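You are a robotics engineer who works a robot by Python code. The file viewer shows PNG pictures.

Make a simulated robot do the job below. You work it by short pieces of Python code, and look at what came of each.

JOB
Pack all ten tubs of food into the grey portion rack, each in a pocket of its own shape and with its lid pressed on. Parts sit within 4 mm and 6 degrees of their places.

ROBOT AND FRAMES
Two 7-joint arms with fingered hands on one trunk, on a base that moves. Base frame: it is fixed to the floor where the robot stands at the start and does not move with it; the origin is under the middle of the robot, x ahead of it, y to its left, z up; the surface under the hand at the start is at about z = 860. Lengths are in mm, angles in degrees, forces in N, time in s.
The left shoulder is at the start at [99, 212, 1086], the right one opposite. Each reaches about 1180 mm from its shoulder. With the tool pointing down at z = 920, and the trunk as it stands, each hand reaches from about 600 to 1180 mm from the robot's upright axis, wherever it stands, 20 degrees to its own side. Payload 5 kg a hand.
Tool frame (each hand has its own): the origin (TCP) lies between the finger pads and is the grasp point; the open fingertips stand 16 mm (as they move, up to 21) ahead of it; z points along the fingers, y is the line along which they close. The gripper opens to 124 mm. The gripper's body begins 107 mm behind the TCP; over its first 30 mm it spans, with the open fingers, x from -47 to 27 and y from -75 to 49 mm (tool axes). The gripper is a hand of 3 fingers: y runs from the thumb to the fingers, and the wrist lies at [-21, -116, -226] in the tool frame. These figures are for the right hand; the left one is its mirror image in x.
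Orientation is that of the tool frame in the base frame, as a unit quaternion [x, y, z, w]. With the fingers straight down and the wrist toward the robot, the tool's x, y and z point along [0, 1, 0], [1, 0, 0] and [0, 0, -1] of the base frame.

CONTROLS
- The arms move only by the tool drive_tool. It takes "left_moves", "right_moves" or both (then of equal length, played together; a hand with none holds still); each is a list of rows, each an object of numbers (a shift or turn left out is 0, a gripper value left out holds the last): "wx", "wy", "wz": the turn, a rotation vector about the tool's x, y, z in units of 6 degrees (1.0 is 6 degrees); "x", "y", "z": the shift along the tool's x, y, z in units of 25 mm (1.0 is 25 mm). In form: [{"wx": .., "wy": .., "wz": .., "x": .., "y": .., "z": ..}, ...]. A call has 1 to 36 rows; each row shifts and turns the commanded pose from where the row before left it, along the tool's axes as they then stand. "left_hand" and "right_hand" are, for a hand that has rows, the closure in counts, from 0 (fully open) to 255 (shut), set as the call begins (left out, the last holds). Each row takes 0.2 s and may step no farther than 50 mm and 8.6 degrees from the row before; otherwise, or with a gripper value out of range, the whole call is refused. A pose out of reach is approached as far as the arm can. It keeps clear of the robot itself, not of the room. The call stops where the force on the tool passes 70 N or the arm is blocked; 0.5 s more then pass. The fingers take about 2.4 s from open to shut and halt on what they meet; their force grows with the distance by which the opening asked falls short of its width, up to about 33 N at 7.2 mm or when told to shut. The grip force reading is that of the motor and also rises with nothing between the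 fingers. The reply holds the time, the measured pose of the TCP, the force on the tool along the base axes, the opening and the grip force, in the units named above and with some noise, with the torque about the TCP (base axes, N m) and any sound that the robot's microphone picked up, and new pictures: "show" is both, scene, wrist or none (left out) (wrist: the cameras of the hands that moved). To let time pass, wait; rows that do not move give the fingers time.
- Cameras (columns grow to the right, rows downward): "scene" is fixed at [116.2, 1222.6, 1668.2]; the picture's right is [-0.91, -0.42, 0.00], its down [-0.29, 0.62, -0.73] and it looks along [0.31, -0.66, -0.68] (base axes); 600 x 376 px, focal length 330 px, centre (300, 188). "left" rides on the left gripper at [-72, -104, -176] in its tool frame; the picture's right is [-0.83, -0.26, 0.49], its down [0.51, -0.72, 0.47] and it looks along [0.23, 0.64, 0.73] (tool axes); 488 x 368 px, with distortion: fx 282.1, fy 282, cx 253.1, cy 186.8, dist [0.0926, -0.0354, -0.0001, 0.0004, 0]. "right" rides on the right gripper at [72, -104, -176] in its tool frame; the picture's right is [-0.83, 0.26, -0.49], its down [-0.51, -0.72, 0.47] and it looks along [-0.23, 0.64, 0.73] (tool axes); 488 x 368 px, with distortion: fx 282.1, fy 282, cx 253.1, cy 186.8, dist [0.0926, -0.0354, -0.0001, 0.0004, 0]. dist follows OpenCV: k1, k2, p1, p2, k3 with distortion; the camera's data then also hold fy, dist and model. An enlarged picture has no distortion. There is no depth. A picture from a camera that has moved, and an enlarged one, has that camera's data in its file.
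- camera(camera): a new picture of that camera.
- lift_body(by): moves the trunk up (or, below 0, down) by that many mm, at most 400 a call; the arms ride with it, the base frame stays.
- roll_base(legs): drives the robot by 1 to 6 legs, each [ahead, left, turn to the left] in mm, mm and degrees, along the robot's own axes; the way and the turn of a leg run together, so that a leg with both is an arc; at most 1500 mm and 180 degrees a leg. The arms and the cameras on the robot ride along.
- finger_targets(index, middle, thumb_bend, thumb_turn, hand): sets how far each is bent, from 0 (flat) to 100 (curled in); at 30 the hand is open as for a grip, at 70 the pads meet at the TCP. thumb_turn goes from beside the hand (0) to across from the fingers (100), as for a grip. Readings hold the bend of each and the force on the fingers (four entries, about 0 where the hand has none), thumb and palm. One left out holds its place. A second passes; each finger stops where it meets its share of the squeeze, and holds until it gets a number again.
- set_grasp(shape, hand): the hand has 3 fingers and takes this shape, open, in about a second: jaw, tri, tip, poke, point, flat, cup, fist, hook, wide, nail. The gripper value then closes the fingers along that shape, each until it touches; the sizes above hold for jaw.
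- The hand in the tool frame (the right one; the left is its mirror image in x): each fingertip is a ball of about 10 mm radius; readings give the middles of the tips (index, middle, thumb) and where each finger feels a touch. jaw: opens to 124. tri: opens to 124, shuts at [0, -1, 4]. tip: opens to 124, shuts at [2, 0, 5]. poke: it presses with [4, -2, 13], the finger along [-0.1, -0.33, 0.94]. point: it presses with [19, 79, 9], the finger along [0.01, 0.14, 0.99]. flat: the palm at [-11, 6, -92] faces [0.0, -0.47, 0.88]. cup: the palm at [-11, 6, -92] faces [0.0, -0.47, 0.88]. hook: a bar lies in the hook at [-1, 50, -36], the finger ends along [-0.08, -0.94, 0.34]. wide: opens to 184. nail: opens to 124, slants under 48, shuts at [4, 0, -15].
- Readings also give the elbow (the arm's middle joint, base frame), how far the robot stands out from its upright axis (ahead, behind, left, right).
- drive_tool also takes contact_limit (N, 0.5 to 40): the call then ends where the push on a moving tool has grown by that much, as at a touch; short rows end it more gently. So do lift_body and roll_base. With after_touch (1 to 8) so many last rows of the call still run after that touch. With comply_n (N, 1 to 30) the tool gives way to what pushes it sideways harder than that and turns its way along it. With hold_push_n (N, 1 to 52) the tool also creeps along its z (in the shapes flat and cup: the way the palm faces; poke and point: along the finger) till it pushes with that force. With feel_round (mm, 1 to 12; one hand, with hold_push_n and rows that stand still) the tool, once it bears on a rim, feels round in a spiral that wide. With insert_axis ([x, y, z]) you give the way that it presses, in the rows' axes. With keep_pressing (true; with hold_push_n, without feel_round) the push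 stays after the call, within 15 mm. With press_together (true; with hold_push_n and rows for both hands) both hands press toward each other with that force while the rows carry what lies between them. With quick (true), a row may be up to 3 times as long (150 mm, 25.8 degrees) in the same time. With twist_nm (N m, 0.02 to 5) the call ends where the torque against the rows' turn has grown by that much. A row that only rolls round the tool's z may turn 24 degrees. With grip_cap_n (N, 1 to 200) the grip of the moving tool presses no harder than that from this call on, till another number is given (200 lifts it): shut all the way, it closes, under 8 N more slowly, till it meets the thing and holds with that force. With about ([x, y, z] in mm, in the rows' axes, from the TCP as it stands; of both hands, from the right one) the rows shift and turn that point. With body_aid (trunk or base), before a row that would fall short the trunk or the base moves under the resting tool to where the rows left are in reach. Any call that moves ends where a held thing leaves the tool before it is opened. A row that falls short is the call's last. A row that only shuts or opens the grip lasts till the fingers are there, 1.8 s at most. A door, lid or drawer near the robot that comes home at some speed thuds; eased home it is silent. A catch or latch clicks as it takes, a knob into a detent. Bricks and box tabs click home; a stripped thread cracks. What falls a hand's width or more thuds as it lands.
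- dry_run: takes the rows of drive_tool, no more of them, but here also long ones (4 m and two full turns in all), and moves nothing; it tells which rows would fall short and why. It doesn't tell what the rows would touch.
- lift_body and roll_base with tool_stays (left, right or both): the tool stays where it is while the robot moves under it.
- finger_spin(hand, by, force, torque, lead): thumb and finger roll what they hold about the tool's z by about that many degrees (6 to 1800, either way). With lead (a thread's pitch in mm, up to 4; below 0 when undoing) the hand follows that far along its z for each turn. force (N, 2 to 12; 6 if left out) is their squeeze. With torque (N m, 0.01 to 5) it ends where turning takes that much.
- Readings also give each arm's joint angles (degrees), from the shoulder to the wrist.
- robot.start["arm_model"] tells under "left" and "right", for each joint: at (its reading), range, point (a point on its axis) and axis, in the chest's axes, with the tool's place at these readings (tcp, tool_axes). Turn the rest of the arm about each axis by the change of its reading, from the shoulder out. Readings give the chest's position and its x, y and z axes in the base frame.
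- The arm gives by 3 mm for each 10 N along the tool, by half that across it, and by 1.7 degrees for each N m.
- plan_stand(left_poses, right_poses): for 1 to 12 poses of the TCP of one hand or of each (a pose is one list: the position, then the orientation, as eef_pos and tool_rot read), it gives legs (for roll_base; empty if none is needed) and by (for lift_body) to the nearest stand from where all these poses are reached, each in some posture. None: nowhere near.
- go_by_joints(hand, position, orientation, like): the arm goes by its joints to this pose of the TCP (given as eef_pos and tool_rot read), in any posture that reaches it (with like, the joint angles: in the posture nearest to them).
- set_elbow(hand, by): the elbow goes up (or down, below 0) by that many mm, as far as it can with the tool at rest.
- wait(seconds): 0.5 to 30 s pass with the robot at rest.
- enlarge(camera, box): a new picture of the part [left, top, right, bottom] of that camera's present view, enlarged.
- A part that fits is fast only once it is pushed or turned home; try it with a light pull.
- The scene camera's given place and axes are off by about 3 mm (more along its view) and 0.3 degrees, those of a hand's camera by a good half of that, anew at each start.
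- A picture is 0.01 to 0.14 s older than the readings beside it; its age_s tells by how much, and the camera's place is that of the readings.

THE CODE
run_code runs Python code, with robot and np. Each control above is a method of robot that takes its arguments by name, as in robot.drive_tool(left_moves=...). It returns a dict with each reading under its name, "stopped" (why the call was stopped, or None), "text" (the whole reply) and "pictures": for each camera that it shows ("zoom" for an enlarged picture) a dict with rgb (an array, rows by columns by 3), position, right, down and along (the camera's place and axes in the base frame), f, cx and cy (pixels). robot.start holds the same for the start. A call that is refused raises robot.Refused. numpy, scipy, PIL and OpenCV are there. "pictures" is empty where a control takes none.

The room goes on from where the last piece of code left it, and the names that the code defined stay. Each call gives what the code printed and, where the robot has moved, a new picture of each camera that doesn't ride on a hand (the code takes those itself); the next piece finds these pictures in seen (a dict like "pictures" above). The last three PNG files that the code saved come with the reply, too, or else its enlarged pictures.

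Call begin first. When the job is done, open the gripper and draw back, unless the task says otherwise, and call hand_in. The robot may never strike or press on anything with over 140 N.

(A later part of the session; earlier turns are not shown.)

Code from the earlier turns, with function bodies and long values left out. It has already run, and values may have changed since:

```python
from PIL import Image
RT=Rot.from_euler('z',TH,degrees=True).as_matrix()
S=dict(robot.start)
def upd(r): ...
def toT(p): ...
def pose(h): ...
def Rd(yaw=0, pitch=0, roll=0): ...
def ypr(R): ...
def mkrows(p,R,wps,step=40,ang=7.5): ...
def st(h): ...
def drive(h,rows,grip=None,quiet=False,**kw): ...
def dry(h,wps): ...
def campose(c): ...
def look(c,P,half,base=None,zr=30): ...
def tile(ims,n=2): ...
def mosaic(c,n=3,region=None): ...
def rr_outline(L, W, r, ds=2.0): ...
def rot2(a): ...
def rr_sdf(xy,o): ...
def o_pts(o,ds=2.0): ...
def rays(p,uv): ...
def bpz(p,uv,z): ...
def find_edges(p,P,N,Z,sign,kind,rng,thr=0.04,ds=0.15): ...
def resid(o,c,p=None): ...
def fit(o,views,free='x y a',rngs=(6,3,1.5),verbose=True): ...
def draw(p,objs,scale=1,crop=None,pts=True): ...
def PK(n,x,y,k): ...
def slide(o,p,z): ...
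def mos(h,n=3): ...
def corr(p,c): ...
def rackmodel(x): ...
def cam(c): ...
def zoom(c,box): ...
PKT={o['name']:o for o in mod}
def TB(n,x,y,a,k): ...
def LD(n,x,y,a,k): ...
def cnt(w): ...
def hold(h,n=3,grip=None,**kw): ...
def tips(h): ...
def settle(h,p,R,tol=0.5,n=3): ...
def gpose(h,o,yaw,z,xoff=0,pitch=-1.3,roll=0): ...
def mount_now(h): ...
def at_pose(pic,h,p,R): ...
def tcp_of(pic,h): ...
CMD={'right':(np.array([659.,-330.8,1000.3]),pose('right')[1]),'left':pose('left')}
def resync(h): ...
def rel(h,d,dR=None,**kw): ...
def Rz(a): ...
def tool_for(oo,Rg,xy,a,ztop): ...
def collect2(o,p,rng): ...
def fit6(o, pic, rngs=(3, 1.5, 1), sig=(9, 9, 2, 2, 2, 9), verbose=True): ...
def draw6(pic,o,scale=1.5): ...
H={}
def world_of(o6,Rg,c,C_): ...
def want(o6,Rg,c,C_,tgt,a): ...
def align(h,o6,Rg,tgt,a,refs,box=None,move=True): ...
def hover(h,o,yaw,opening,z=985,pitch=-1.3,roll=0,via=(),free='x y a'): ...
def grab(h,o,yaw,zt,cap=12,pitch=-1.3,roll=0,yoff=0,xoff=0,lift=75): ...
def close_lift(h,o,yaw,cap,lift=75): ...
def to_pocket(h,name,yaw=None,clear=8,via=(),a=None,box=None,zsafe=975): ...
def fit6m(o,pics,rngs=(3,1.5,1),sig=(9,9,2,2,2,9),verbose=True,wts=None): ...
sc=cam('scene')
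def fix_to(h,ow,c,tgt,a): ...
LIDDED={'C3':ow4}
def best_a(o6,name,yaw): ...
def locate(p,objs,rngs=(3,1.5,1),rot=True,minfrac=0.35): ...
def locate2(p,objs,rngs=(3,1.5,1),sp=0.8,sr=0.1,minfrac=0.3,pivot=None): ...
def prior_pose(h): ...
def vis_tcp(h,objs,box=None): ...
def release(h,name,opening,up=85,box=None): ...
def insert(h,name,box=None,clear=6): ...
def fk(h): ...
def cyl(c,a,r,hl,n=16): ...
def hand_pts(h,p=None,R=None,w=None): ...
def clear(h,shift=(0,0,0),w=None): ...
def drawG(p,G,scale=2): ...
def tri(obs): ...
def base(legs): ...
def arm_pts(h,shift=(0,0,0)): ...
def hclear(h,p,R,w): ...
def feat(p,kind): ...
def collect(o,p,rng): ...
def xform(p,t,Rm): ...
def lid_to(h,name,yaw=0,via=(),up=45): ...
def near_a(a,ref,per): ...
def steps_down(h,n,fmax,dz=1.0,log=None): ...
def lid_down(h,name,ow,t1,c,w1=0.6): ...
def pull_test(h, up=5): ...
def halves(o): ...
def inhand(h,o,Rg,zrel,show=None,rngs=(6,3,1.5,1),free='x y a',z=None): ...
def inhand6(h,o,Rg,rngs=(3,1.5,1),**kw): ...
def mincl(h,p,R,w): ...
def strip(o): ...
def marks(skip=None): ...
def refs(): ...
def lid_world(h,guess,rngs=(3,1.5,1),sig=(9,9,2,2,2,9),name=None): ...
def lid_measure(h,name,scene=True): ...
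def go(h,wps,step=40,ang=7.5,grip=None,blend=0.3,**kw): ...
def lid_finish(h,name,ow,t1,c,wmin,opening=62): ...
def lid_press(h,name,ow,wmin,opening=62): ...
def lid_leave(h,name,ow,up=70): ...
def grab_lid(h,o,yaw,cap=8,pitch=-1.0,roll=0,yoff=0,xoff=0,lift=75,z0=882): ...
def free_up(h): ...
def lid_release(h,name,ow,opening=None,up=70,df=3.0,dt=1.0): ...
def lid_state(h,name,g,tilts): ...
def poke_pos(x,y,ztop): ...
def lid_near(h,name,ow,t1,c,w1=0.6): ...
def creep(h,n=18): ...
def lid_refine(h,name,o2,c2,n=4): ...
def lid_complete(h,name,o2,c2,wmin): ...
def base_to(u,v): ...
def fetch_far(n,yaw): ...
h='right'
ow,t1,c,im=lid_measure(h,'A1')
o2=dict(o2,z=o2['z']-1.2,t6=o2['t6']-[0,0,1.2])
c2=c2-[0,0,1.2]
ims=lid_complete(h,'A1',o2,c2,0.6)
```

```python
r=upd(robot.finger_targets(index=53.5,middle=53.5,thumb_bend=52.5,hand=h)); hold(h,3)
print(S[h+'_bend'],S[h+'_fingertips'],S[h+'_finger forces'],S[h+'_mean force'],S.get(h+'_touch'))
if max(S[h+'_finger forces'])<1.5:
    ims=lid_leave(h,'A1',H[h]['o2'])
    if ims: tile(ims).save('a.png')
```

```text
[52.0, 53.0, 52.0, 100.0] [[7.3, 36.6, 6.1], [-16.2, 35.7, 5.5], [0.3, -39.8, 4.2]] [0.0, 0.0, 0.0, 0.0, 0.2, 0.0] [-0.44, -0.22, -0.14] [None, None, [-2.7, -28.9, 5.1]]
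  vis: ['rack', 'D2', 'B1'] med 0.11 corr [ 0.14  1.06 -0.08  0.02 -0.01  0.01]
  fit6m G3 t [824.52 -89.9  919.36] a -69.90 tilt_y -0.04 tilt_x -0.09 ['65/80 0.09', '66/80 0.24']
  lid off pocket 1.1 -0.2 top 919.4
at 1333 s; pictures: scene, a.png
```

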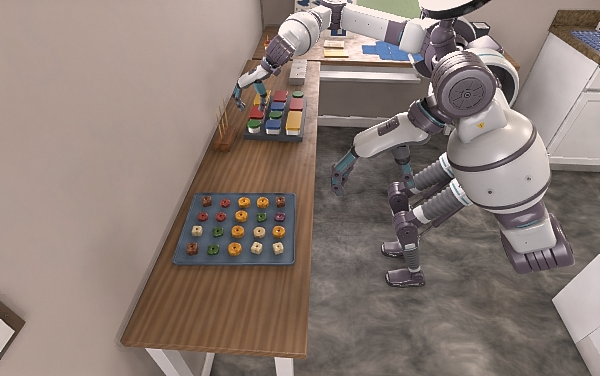

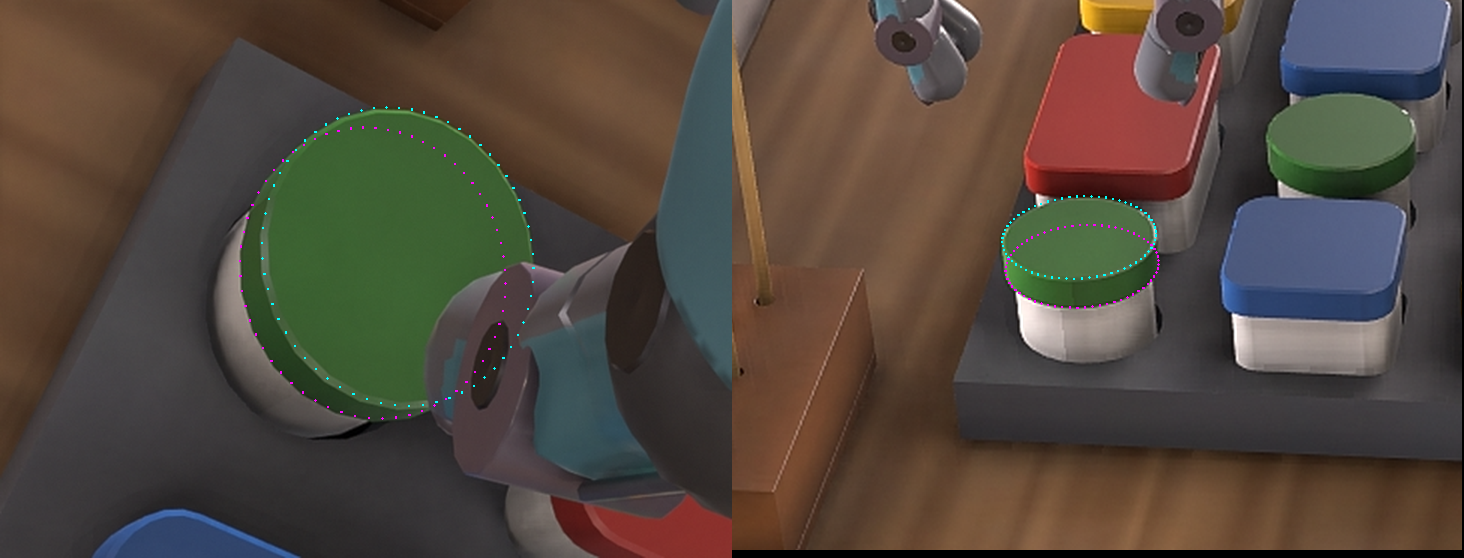

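```python
def scene_lids(names=None):
    out={}
    for n in names or sorted(LIDDED):
        L_=LIDDED[n]; zs=look('scene',(L_['x'],L_['y'],919),(45,max(45,L_.get('L',60)/2+8)),sc,10)
        o=fit6m(dict(L_,Rm=Rz(L_['a'])),[zs],(2,1.5,1),(3,3,1,2,2,2),verbose=False); out[n]=o
        print(n,o['name'],'off %.1f %.1f top %.2f a %.1f tilt'%(o['x']-PKT[n]['x'],o['y']-PKT[n]['y'],o['z'],o['a']),o['tilt'])
    return out
def top_press(n,dv=0,fmax=27):
    L_=LIDDED[n]; R=Rd(0,0); p=np.array([L_['x'],L_['y']+dv+2.5,952.])
    go(h,[(p,R)],step=25,quiet=True)
    r=go(h,[(p+[0,0,-20],R)],step=3,contact_limit=3,blend=0,quiet=True)
    z0=pose(h)[0][2]; out=[]
    for i in range(14):
        rel(h,(0,0,-1.5),quiet=True); hold(h,2); F=RT.T@np.array(S[h+'_mean force']); out.append((F[2],pose(h)[0][2]))
        if F[2]>fmax: break
    out=np.array(out); print(n,dv,'touch z %.1f'%z0,'F',out[:,0].round(0),'z',out[:,1].round(1),'side',F[:2].round(1),S.get('sound'))
    q=CMD[h][0]; go(h,[(np.r_[q[:2],955.],R)],step=8,blend=0,quiet=True)
p,R=CMD[h]
go(h,[((800,-100,1000),Rd(0,0))],step=20,quiet=True)
hold(h,12,255,grip_cap_n=30); print(S[h+'_fingertips'],S[h+'_grip_width'])
before=scene_lids()
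top_press('A1'); top_press('A2')
```

```text
[[6.8, 5.5, 4.4], [-15.1, 2.1, 3.0], [-0.7, -5.5, 1.7]] 0.0
A1 G3 off 1.3 0.1 top 919.52 a -69.9 tilt [ 0.09 -0.03]
A2 D2 off 1.1 2.0 top 919.87 a -89.9 tilt [0.01 0.16]
A3 Y1 off 1.4 -0.3 top 919.15 a -90.4 tilt [-0.37  0.43]
B1 B1 off 1.1 0.7 top 919.70 a -90.3 tilt [ 0.02 -0.05]
B2 G1 off 1.4 -1.9 top 918.83 a 0.3 tilt [-0.15 -0.11]
B3 B2 off 1.1 0.6 top 919.24 a -90.4 tilt [-0.02  0.14]
B4 D3 off -0.0 -3.3 top 918.03 a -89.0 tilt [-0.15  1.  ]
C1 Y2 off -1.3 3.4 top 920.97 a -90.1 tilt [-0.05  0.13]
C2 D1 off -0.9 -2.3 top 918.56 a 90.1 tilt [-0.19  0.18]
C3 G2 off 0.4 -3.7 top 918.10 a -65.9 tilt [-0.18  0.62]
STOPPED: stopped in row 7 (right hand): the force on the tool changed by as much as was asked; the commanded pose now lies on the row's line, as far along as the tool got
A1 0 touch z 937.7 F [ 3.  5.  7.  9. 12. 13. 17. 18. 20. 24. 26. 29.] z [937.5 937.4 937.3 937.3 937.2 935.9 935.9 935.7 935.8 935.7 936.5 936.4] side [ 0.5 -0.1] None
STOPPED: stopped in row 7 (right hand): the force on the tool changed by as much as was asked; the commanded pose now lies on the row's line, as far along as the tool got
A2 0 touch z 937.6 F [ 2.  6.  7. 11. 12. 14. 17. 18. 22. 24. 27.] z [937.5 937.4 937.3 937.2 937.1 937.1 937.6 937.5 937.5 937.4 937.4] side [-1.2 -3.2] None
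at 1366 s; pictures: scene, 1933_zoom.png, 1934_zoom.png, 1935_zoom.png
```

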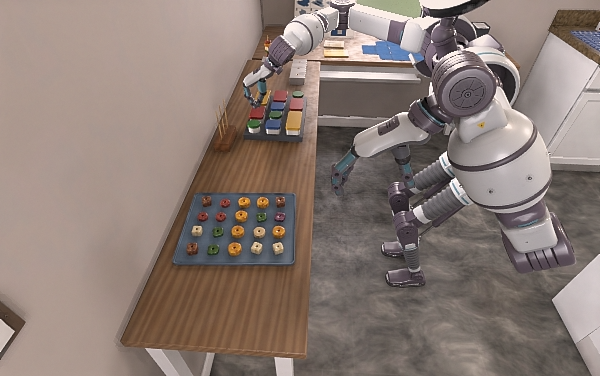

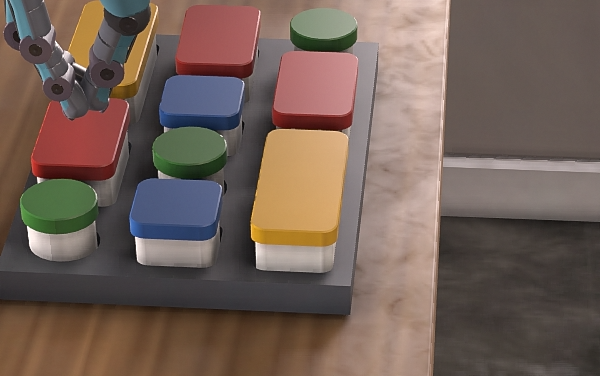

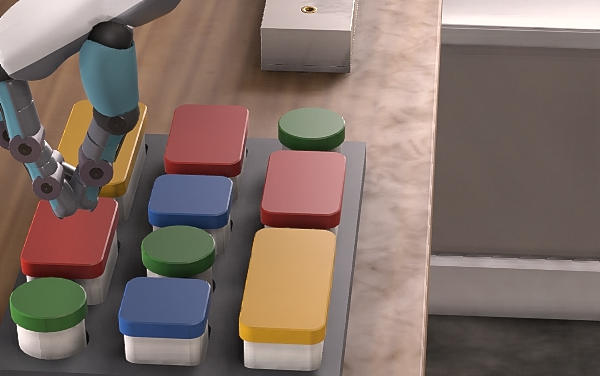

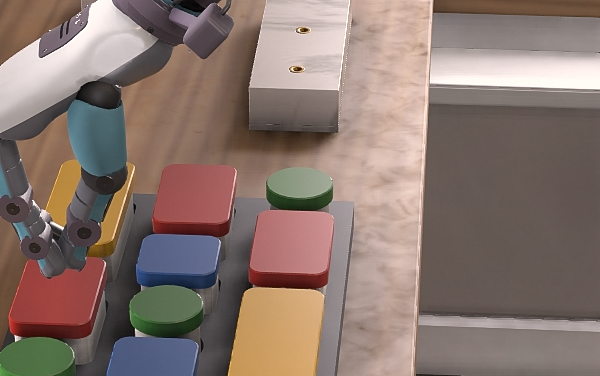

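```python
for n,dv in [('A3',30),('A3',-30),('B4',-18),('B4',18),('B3',0),('B2',0),('B1',0)]:
    top_press(n,dv)
st(h)
print(dry(h,[((659,-98,952),Rd(0,0)),((659,-98,930),Rd(0,0)),((659,-360,930),Rd(0,0))]))
```

```text
STOPPED: stopped in row 7 (right hand): the force on the tool changed by as much as was asked; the commanded pose now lies on the row's line, as far along as the tool got
A3 30 touch z 937.6 F [ 4.  5.  7. 11. 12. 15. 18. 19. 22. 24. 28.] z [937.3 937.3 937.2 937.1 936.2 936.1 936.  936.  936.  935.9 935.9] side [-0.2 -3.1] None
STOPPED: stopped in row 7 (right hand): the force on the tool changed by as much as was asked; the commanded pose now lies on the row's line, as far along as the tool got
A3 -30 touch z 936.6 F [ 4.  5.  7. 10. 12. 14. 16. 18. 21. 22. 25. 27.] z [936.4 936.3 936.3 936.1 936.1 936.8 936.8 936.7 936.7 936.7 936.6 936.6] side [-1.1 -4.3] None
STOPPED: stopped in row 7 (right hand): the force on the tool changed by as much as was asked; the commanded pose now lies on the row's line, as far along as the tool got
B4 -18 touch z 937.5 F [ 3.  5.  9. 11. 12. 16. 18. 22. 23. 27. 29.] z [937.3 937.2 937.1 937.  937.  937.1 937.1 937.  937.  936.9 936.9] side [-1.  -1.6] None
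STOPPED: stopped in row 7 (right hand): the force on the tool changed by as much as was asked; the commanded pose now lies on the row's line, as far along as the tool got
B4 18 touch z 935.8 F [ 4.  5.  8. 11. 13. 17. 19. 20. 24. 25. 29.] z [935.6 935.5 935.4 935.3 935.3 937.8 937.8 937.7 937.7 937.7 937.6] side [-1.3 -4.1] None
STOPPED: stopped in row 7 (right hand): the force on the tool changed by as much as was asked; the commanded pose now lies on the row's line, as far along as the tool got
B3 0 touch z 936.6 F [ 3.  6.  8. 11. 13. 17. 18. 21. 24. 26. 29.] z [936.3 936.2 936.1 937.2 937.2 937.1 937.  937.  937.  936.9 936.9] side [-0.8 -3.8] None
STOPPED: stopped in row 7 (right hand): the force on the tool changed by as much as was asked; the commanded pose now lies on the row's line, as far along as the tool got
B2 0 touch z 937.7 F [ 4.  5.  8. 11. 13. 16. 18. 21. 23. 27. 29.] z [937.4 937.3 937.3 937.2 936.7 936.7 936.6 936.6 936.6 935.7 935.7] side [-1.3 -1.2] None
STOPPED: stopped in row 7 (right hand): the force on the tool changed by as much as was asked; the commanded pose now lies on the row's line, as far along as the tool got
B1 0 touch z 936.0 F [ 3.  6.  8. 11. 13. 16. 18. 20. 24. 26. 29.] z [935.8 935.7 935.6 935.5 936.6 936.5 936.5 936.5 936.4 936.4 936.4] side [-0.1 -1.4] None
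right p [744.37 -91.4  956.2 ] ypr [ 0.2   0.09 -0.06] F [-0.11  0.26  0.  ] w 0.0 gf 30.2 J [119  38 -91 115  52 -82  81] elb [ 502.36 -536.27 1189.9 ]
every row is in reach
right fingertips at the last pose, as now bent (base frame): [[745.0, -85.0, 924.0], [750.0, -107.0, 926.0], [739.0, -97.0, 927.0]]
at 1467 s; pictures: scene
```

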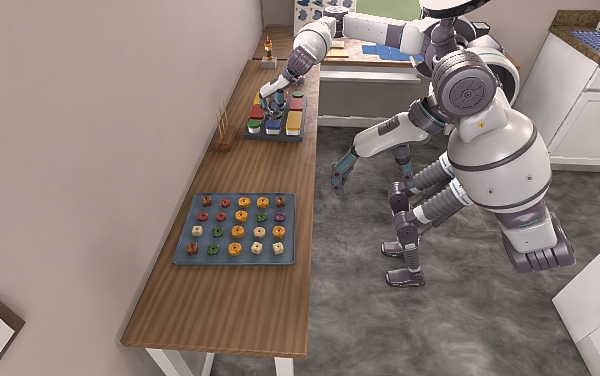

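```python
rel(h,(0,0,35),quiet=True)
base_to(-90,-90); st(h)
c,C_,z2=vis_tcp(h,marks(),[20,90,390,368])
for n,dv in [('C1',30),('C1',-30),('C2',0),('C3',0)]:
    top_press(n,dv)
rel(h,(0,0,50),quiet=True); st(h)
```

```text
base None [-85.77 -85.39] 0.8000000000000007 [784.0, 272.0, 764.0, 554.0]
right p [ 640.73 -113.3   990.  ] ypr [ 0.11  0.09 -0.06] F [ 0.43  0.26 -0.3 ] w 0.0 gf 30.0 J [121  38 -89 115  55 -83  80] elb [ 397.68 -559.48 1207.4 ]
  vis: ['rack', 'G3', 'B1', 'Y2', 'D1'] med 0.16 corr [-1.6   0.06 -0.03  0.03  0.01 -0.03]
STOPPED: stopped in row 7 (right hand): the force on the tool changed by as much as was asked; the commanded pose now lies on the row's line, as far along as the tool got
C1 30 touch z 937.5 F [ 4.  6.  8.  9. 13. 15. 18. 21. 24. 26. 29.] z [937.2 937.1 937.1 937.  936.6 936.6 936.5 936.5 936.4 936.4 936.3] side [-0.4 -2.6] None
STOPPED: stopped in row 7 (right hand): the force on the tool changed by as much as was asked; the commanded pose now lies on the row's line, as far along as the tool got
C1 -30 touch z 937.4 F [ 3.  5.  9. 12. 13. 17. 18. 22. 24. 27.] z [937.2 937.1 937.  937.  936.9 936.3 936.3 936.3 936.2 936.2] side [-0.1 -2.8] None
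STOPPED: stopped in row 7 (right hand): the force on the tool changed by as much as was asked; the commanded pose now lies on the row's line, as far along as the tool got
C2 0 touch z 937.1 F [ 2.  6.  8. 10. 13. 15. 19. 20. 22. 26. 29.] z [937.  936.8 936.8 936.7 936.6 936.6 937.6 937.6 937.6 937.6 937.5] side [-0.7 -3.1] None
STOPPED: stopped in row 7 (right hand): the force on the tool changed by as much as was asked; the commanded pose now lies on the row's line, as far along as the tool got
C3 0 touch z 938.2 F [ 4.  5.  8. 11. 13. 16. 17. 21. 23. 26. 28.] z [938.  937.9 937.8 937.7 937.4 937.3 937.3 937.2 937.2 937.1 937.1] side [-1.  -1.1] None
right p [ 659.16 -360.89 1003.3 ] ypr [-0.05 -0.03  0.16] F [ 0.65  0.28 -0.1 ] w 0.0 gf 29.9 J [119  64 -85 115  62 -72  56] elb [ 244.89 -708.72 1196.5 ]
at 1530 s; pictures: scene, 2170_zoom.png
```

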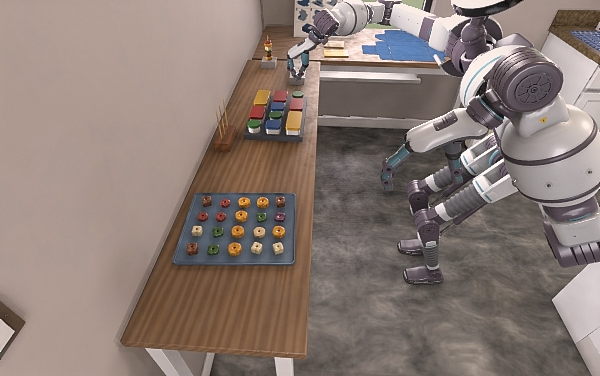

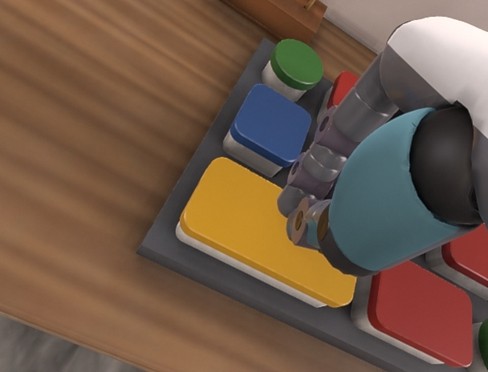

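```python
go(h,[((680,-430,1040),Rd(0,0))],grip=0,step=20,grip_cap_n=200); hold(h,8); st(h)
c,C_,z2=vis_tcp(h,marks(),[20,40,390,368])
b=at_pose(cam(h),h,c,C_); FIN={}; ims=[]
for n in sorted(LIDDED):
    L_=LIDDED[n]; P=np.array([L_['x'],L_['y'],919.]); hv=(36,max(36,L_.get('L',60)/2+4))
    pic=at_pose(look(h,P,hv,base=b,zr=8),h,c,C_); zs=look('scene',P,(45,hv[1]+6),sc,10)
    o=fit6m(dict(L_,z=919.2,Rm=Rz(L_['a'])),[pic,zs],(3,2,1.2,1),(3,3,3,2,2,9),wts=[1,0.5],verbose=False); FIN[n]=o
    print(n,o['name'],o['kind'],'off %.1f %.1f top %.2f a %.1f tilt'%(o['x']-PKT[n]['x'],o['y']-PKT[n]['y'],o['z'],o['a']),o['tilt'])
    ims.append(draw6(pic,o,0.8))
tile(ims,4).save('a.png')
draw(b,[],2).save('b.png')
draw(look('scene',(741,-225,900),(130,190),sc,30),[],2).save('c.png')
```

```text
right p [ 679.61 -429.59 1039.1 ] ypr [-0.05  0.06  0.09] F [-0.87 -0.3  -0.5 ] w 117.4 gf 0.0 J [122  67 -84 109  67 -70  46] elb [ 218.6 -722.9 1210.4]
  vis: ['rack', 'D2', 'Y1', 'B2', 'D3', 'D1', 'G2'] med 0.18 corr [-1.42 -0.16 -0.59 -0.04  0.03  0.09]
A1 G3 R off 1.3 -0.1 top 919.27 a -69.9 tilt [0.06 0.02]
A2 D2 M off 1.4 0.9 top 919.05 a -89.8 tilt [ 0.17 -0.01]
A3 Y1 L off 1.5 0.1 top 919.05 a -90.2 tilt [0.13 0.25]
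B1 B1 S off 1.1 1.6 top 919.96 a -89.9 tilt [-0.06  0.05]
B2 G1 R off 1.2 -1.2 top 919.05 a 0.3 tilt [-0.04 -0.06]
B3 B2 S off 1.2 0.8 top 919.00 a -89.2 tilt [0.08 0.27]
B4 D3 M off -0.4 -0.0 top 919.39 a -88.7 tilt [0.26 0.88]
C1 Y2 L off -1.2 3.2 top 920.90 a -90.1 tilt [-0.   -0.11]
C2 D1 M off -1.0 -1.2 top 918.92 a 90.2 tilt [0.01 0.26]
C3 G2 R off 0.4 -1.8 top 918.80 a -65.9 tilt [0.06 0.67]
at 1541 s; pictures: scene, a.png, b.png, c.png
```

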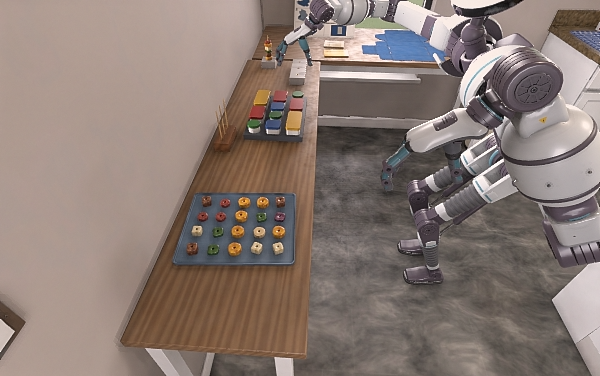

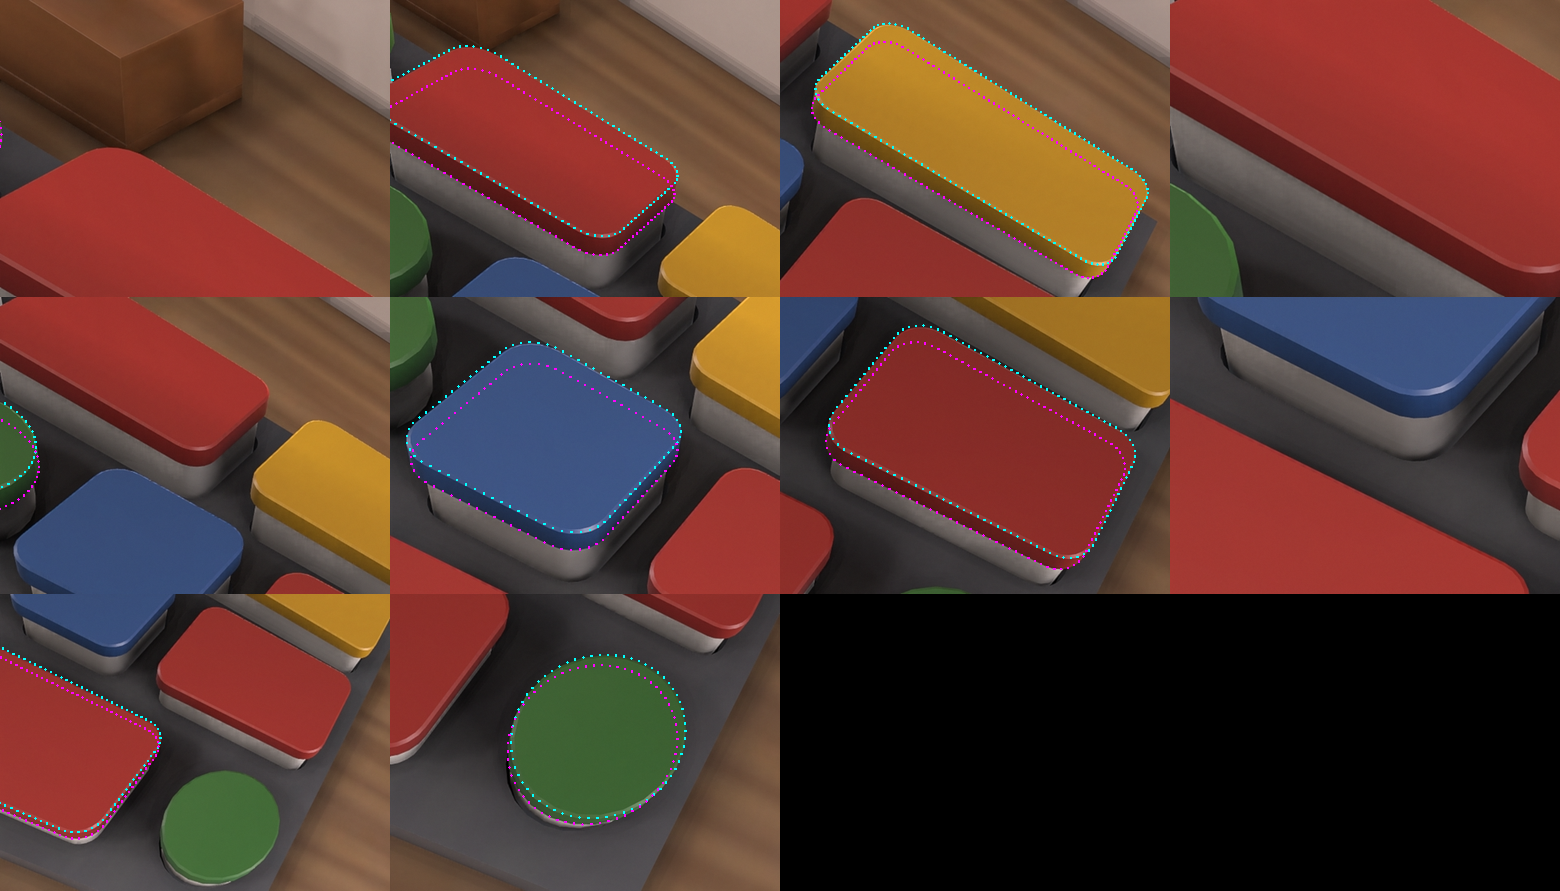

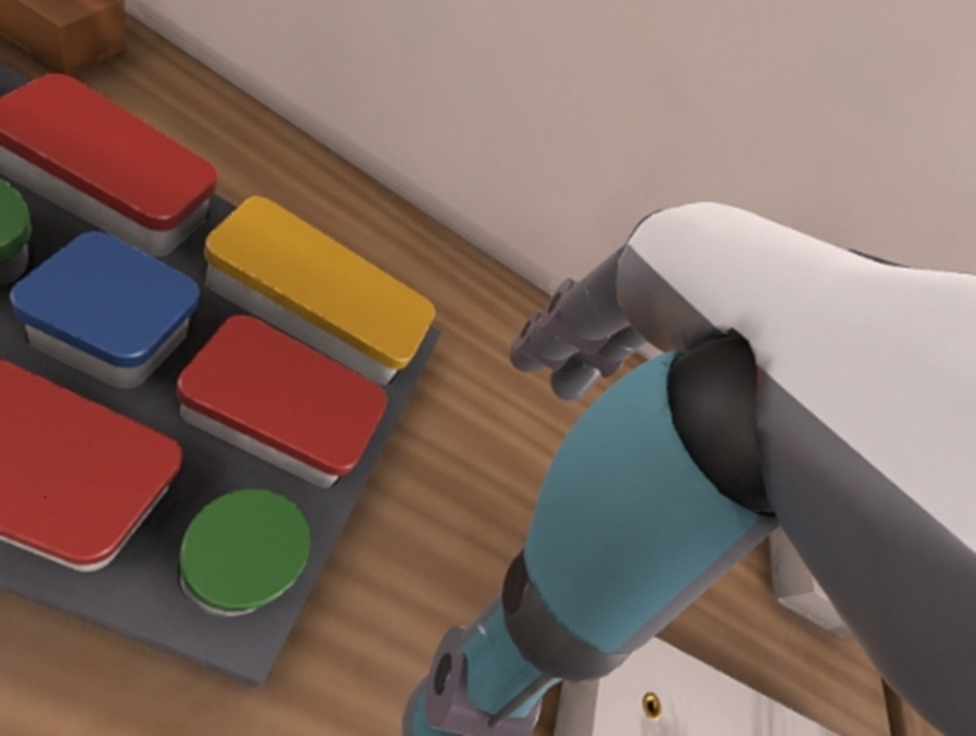

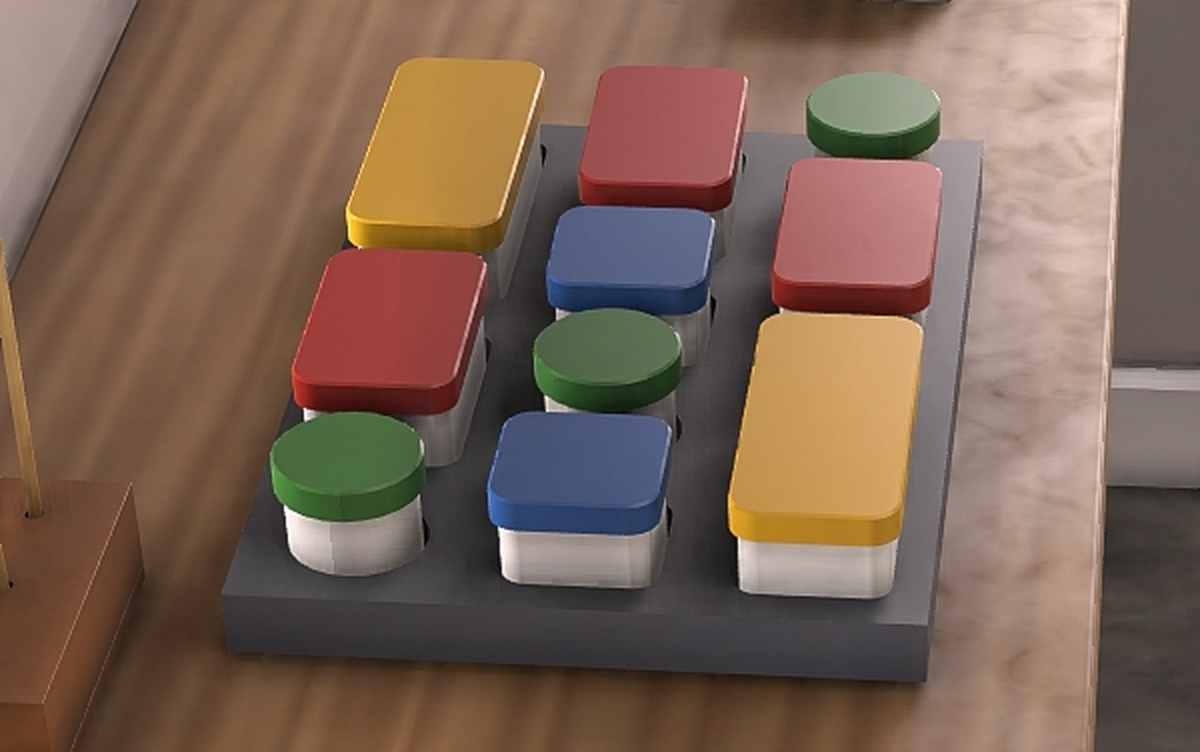

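```python
def meas(names):
    c,C_,z2=vis_tcp(h,marks(),[20,40,390,368])
    b=at_pose(cam(h),h,c,C_); ims=[]
    for n in names:
        L_=LIDDED[n]; P=np.array([L_['x'],L_['y'],919.]); hv=(36,max(36,L_.get('L',60)/2+4))
        pic=at_pose(look(h,P,hv,base=b,zr=8),h,c,C_); zs=look('scene',P,(45,hv[1]+6),sc,10)
        o=fit6m(dict(L_,z=919.2,Rm=Rz(L_['a'])),[pic,zs],(3,2,1.2,1),(3,3,3,2,2,9),wts=[1,0.5],verbose=False); FIN[n]=o
        print(n,o['name'],o['kind'],'off %.1f %.1f top %.2f a %.1f tilt'%(o['x']-PKT[n]['x'],o['y']-PKT[n]['y'],o['z'],o['a']),o['tilt'])
        ims.append(draw6(pic,o,1))
    return ims,b
go(h,[((680,-215,1040),Rd(0,0))],step=25); hold(h,3)
ims,b=meas(['A1','A2','B1','B2','C1'])
tile(ims+[draw(b,[],1)],3).save('a.png')
```

```text
vis: ['rack', 'G3', 'D2', 'Y1', 'B1', 'G1', 'B2', 'Y2', 'D1', 'G2'] med 0.18 corr [-1.37  0.4  -0.75 -0.01  0.04  0.05]
A1 G3 R off 1.1 -0.4 top 919.10 a -69.9 tilt [ 0.02 -0.09]
A2 D2 M off 1.3 0.6 top 918.81 a -89.8 tilt [0.32 0.03]
B1 B1 S off 1.1 0.2 top 919.01 a -89.9 tilt [ 0.13 -0.01]
B2 G1 R off 1.0 -1.2 top 919.03 a 0.3 tilt [-0.16 -0.1 ]
C1 Y2 L off -1.1 0.8 top 919.22 a -90.1 tilt [ 0.57 -0.21]
at 1549 s; pictures: scene, a.png
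```

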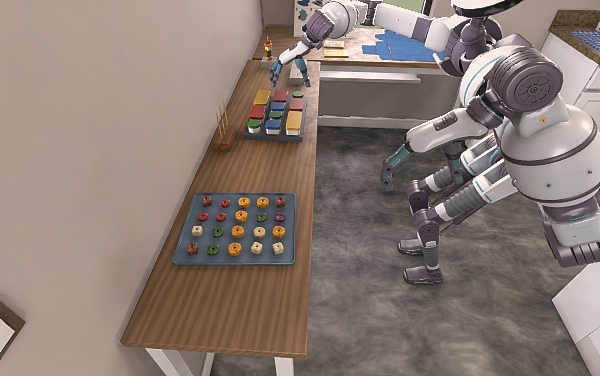

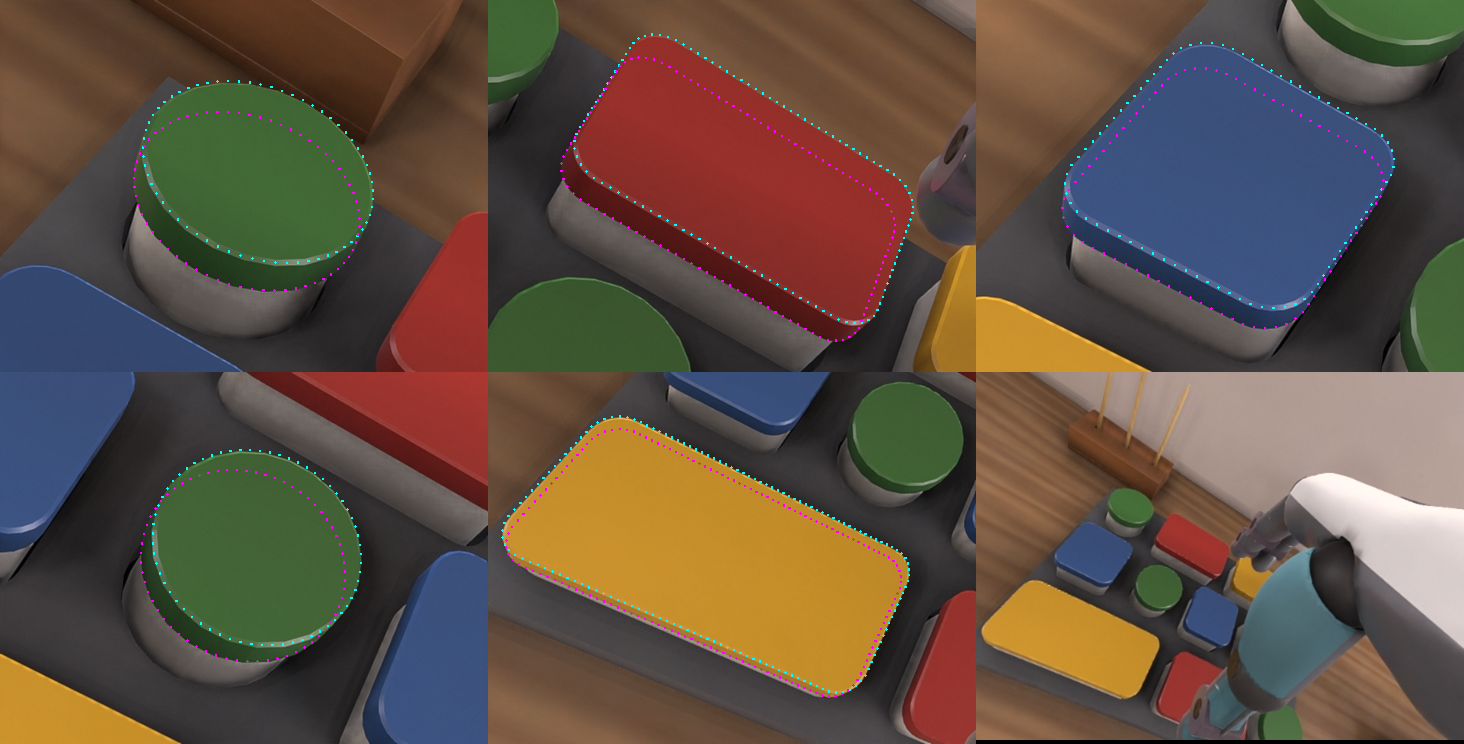

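```python
go(h,[((640,-300,1090),Rd(10,-5))],step=25,grip=0); hold(h,2)
base([[-200.,0.,0.]]); st(h); st('left')
upd(robot.wait(seconds=3))
s0=robot.start['pictures']['scene']['rgb']; s1=robot.camera(camera='scene')['pictures']['scene']['rgb']
A=Image.fromarray(s0.astype(np.uint8)).crop((100,0,340,376)).resize((720,1128),Image.LANCZOS); B=Image.fromarray(s1.astype(np.uint8)).crop((100,0,340,376)).resize((720,1128),Image.LANCZOS)
tile([A,B]).save('a.png')
draw(look('scene',(741,-225,900),(130,190),sc,30),[],2).save('c.png')
```

```text
base None [-288.18  -88.02] 0.40000000000000213 [819.0, 274.0, 764.0, 700.0]
right p [ 441.13 -304.45 1088.1 ] ypr [ 9.97 -5.08  0.09] F [ 0.56 -0.22 -0.3 ] w 117.4 gf 0.0 J [126  62 -82 119  66 -72  51] elb [  56.45 -704.47 1222.1 ]
left p [ 129.41  548.93 1200.  ] ypr [0.55 5.02 0.07] F [ 0.74 -0.29  0.2 ] w 123.4 gf 0.1 J [  13   73   69  114   87 -111    8] elb [-233.97  589.41 1078.6 ]
at 1559 s; pictures: scene, a.png, c.png
```

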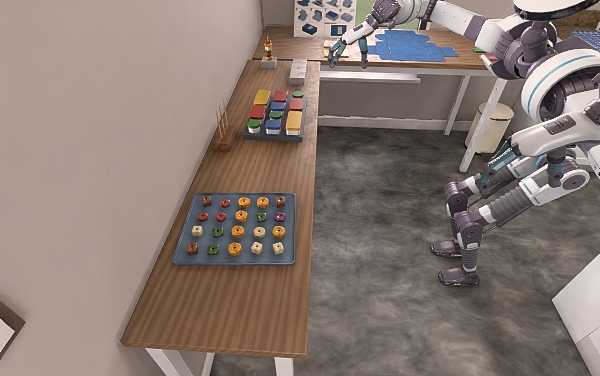

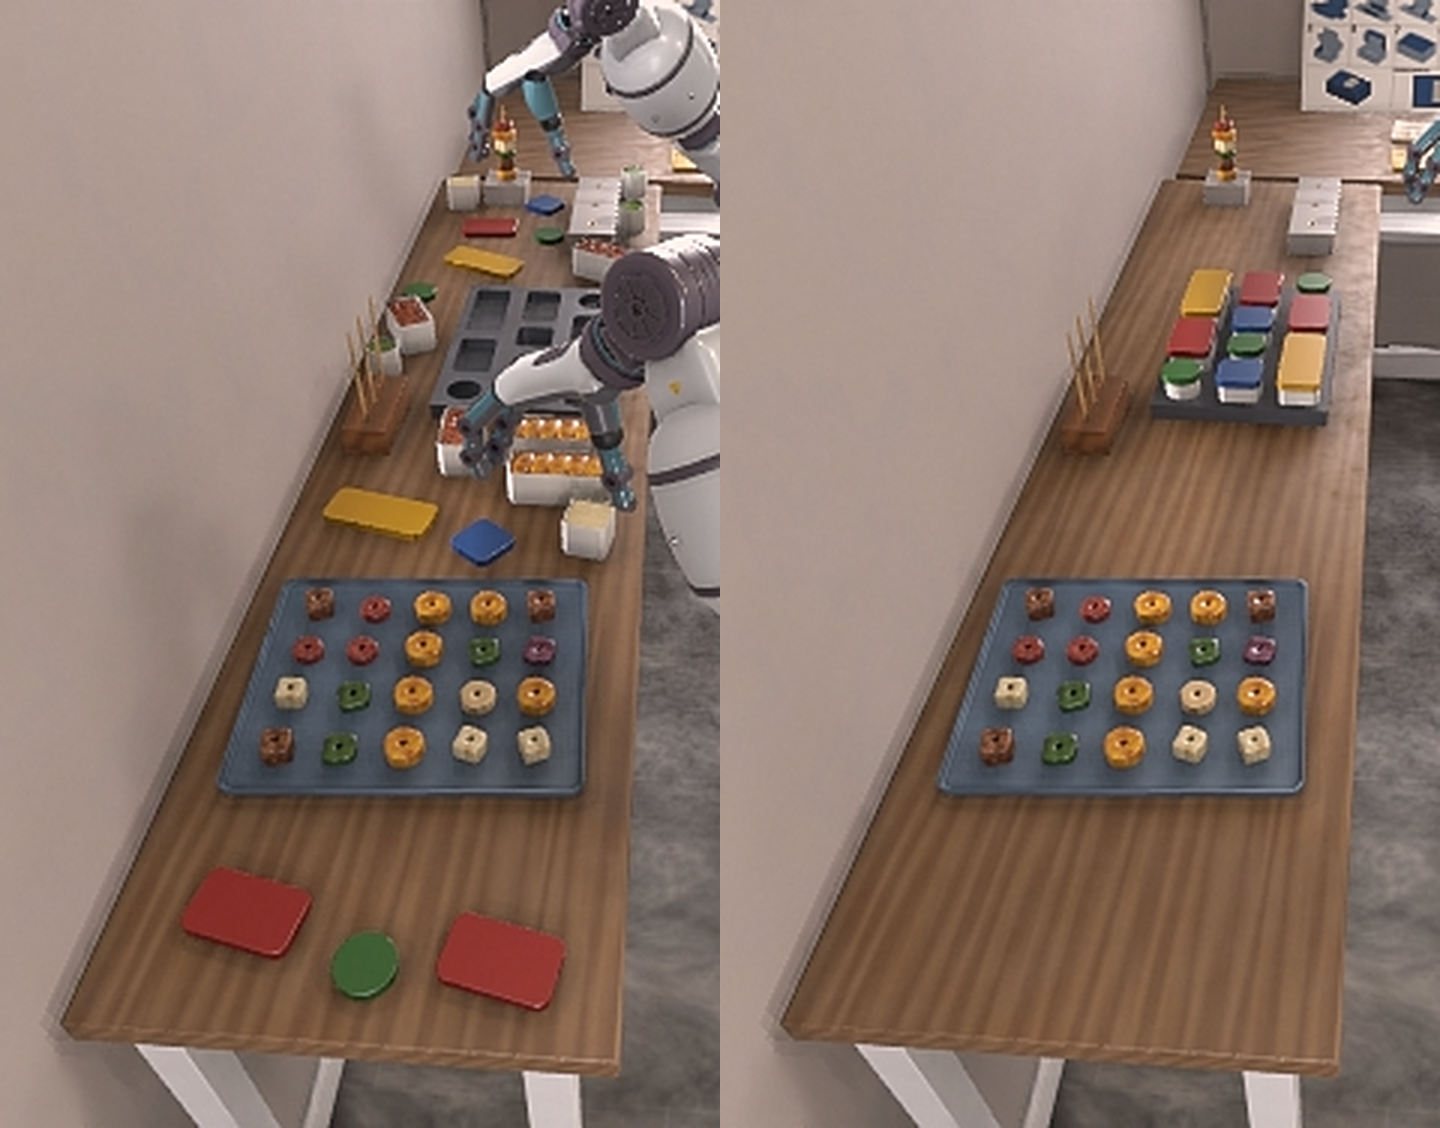

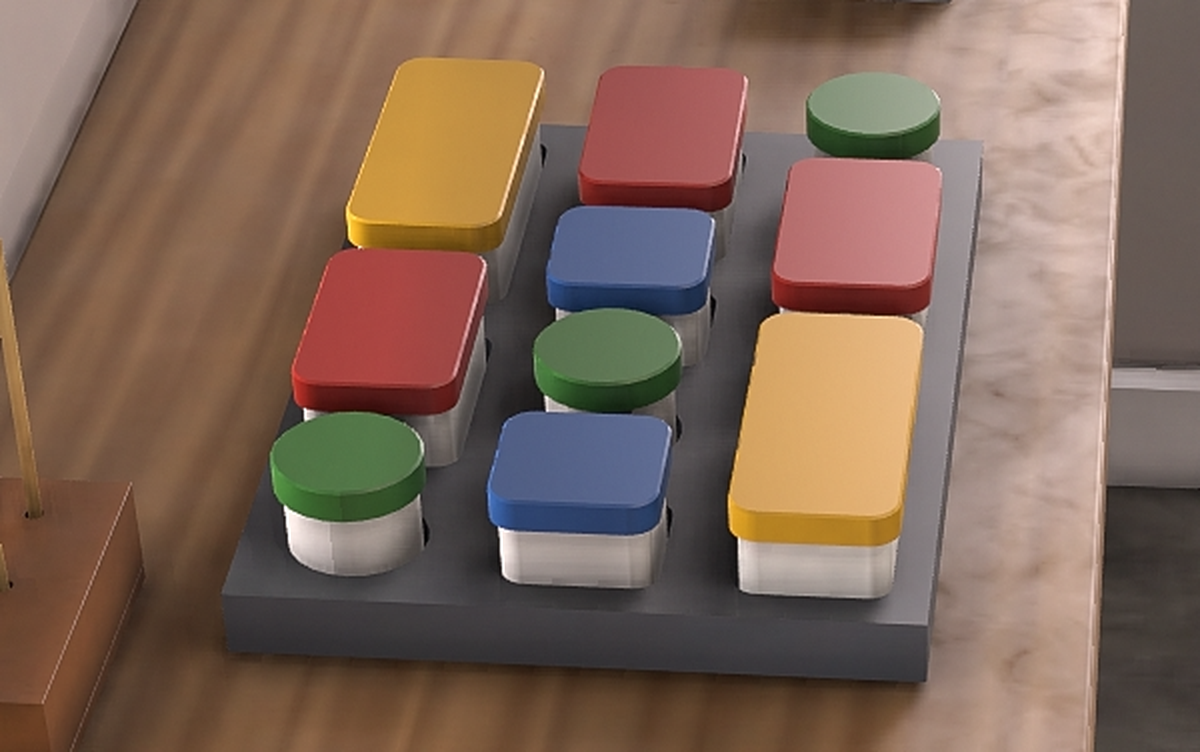

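Request:
hand_in()

```text
Handed in.
```

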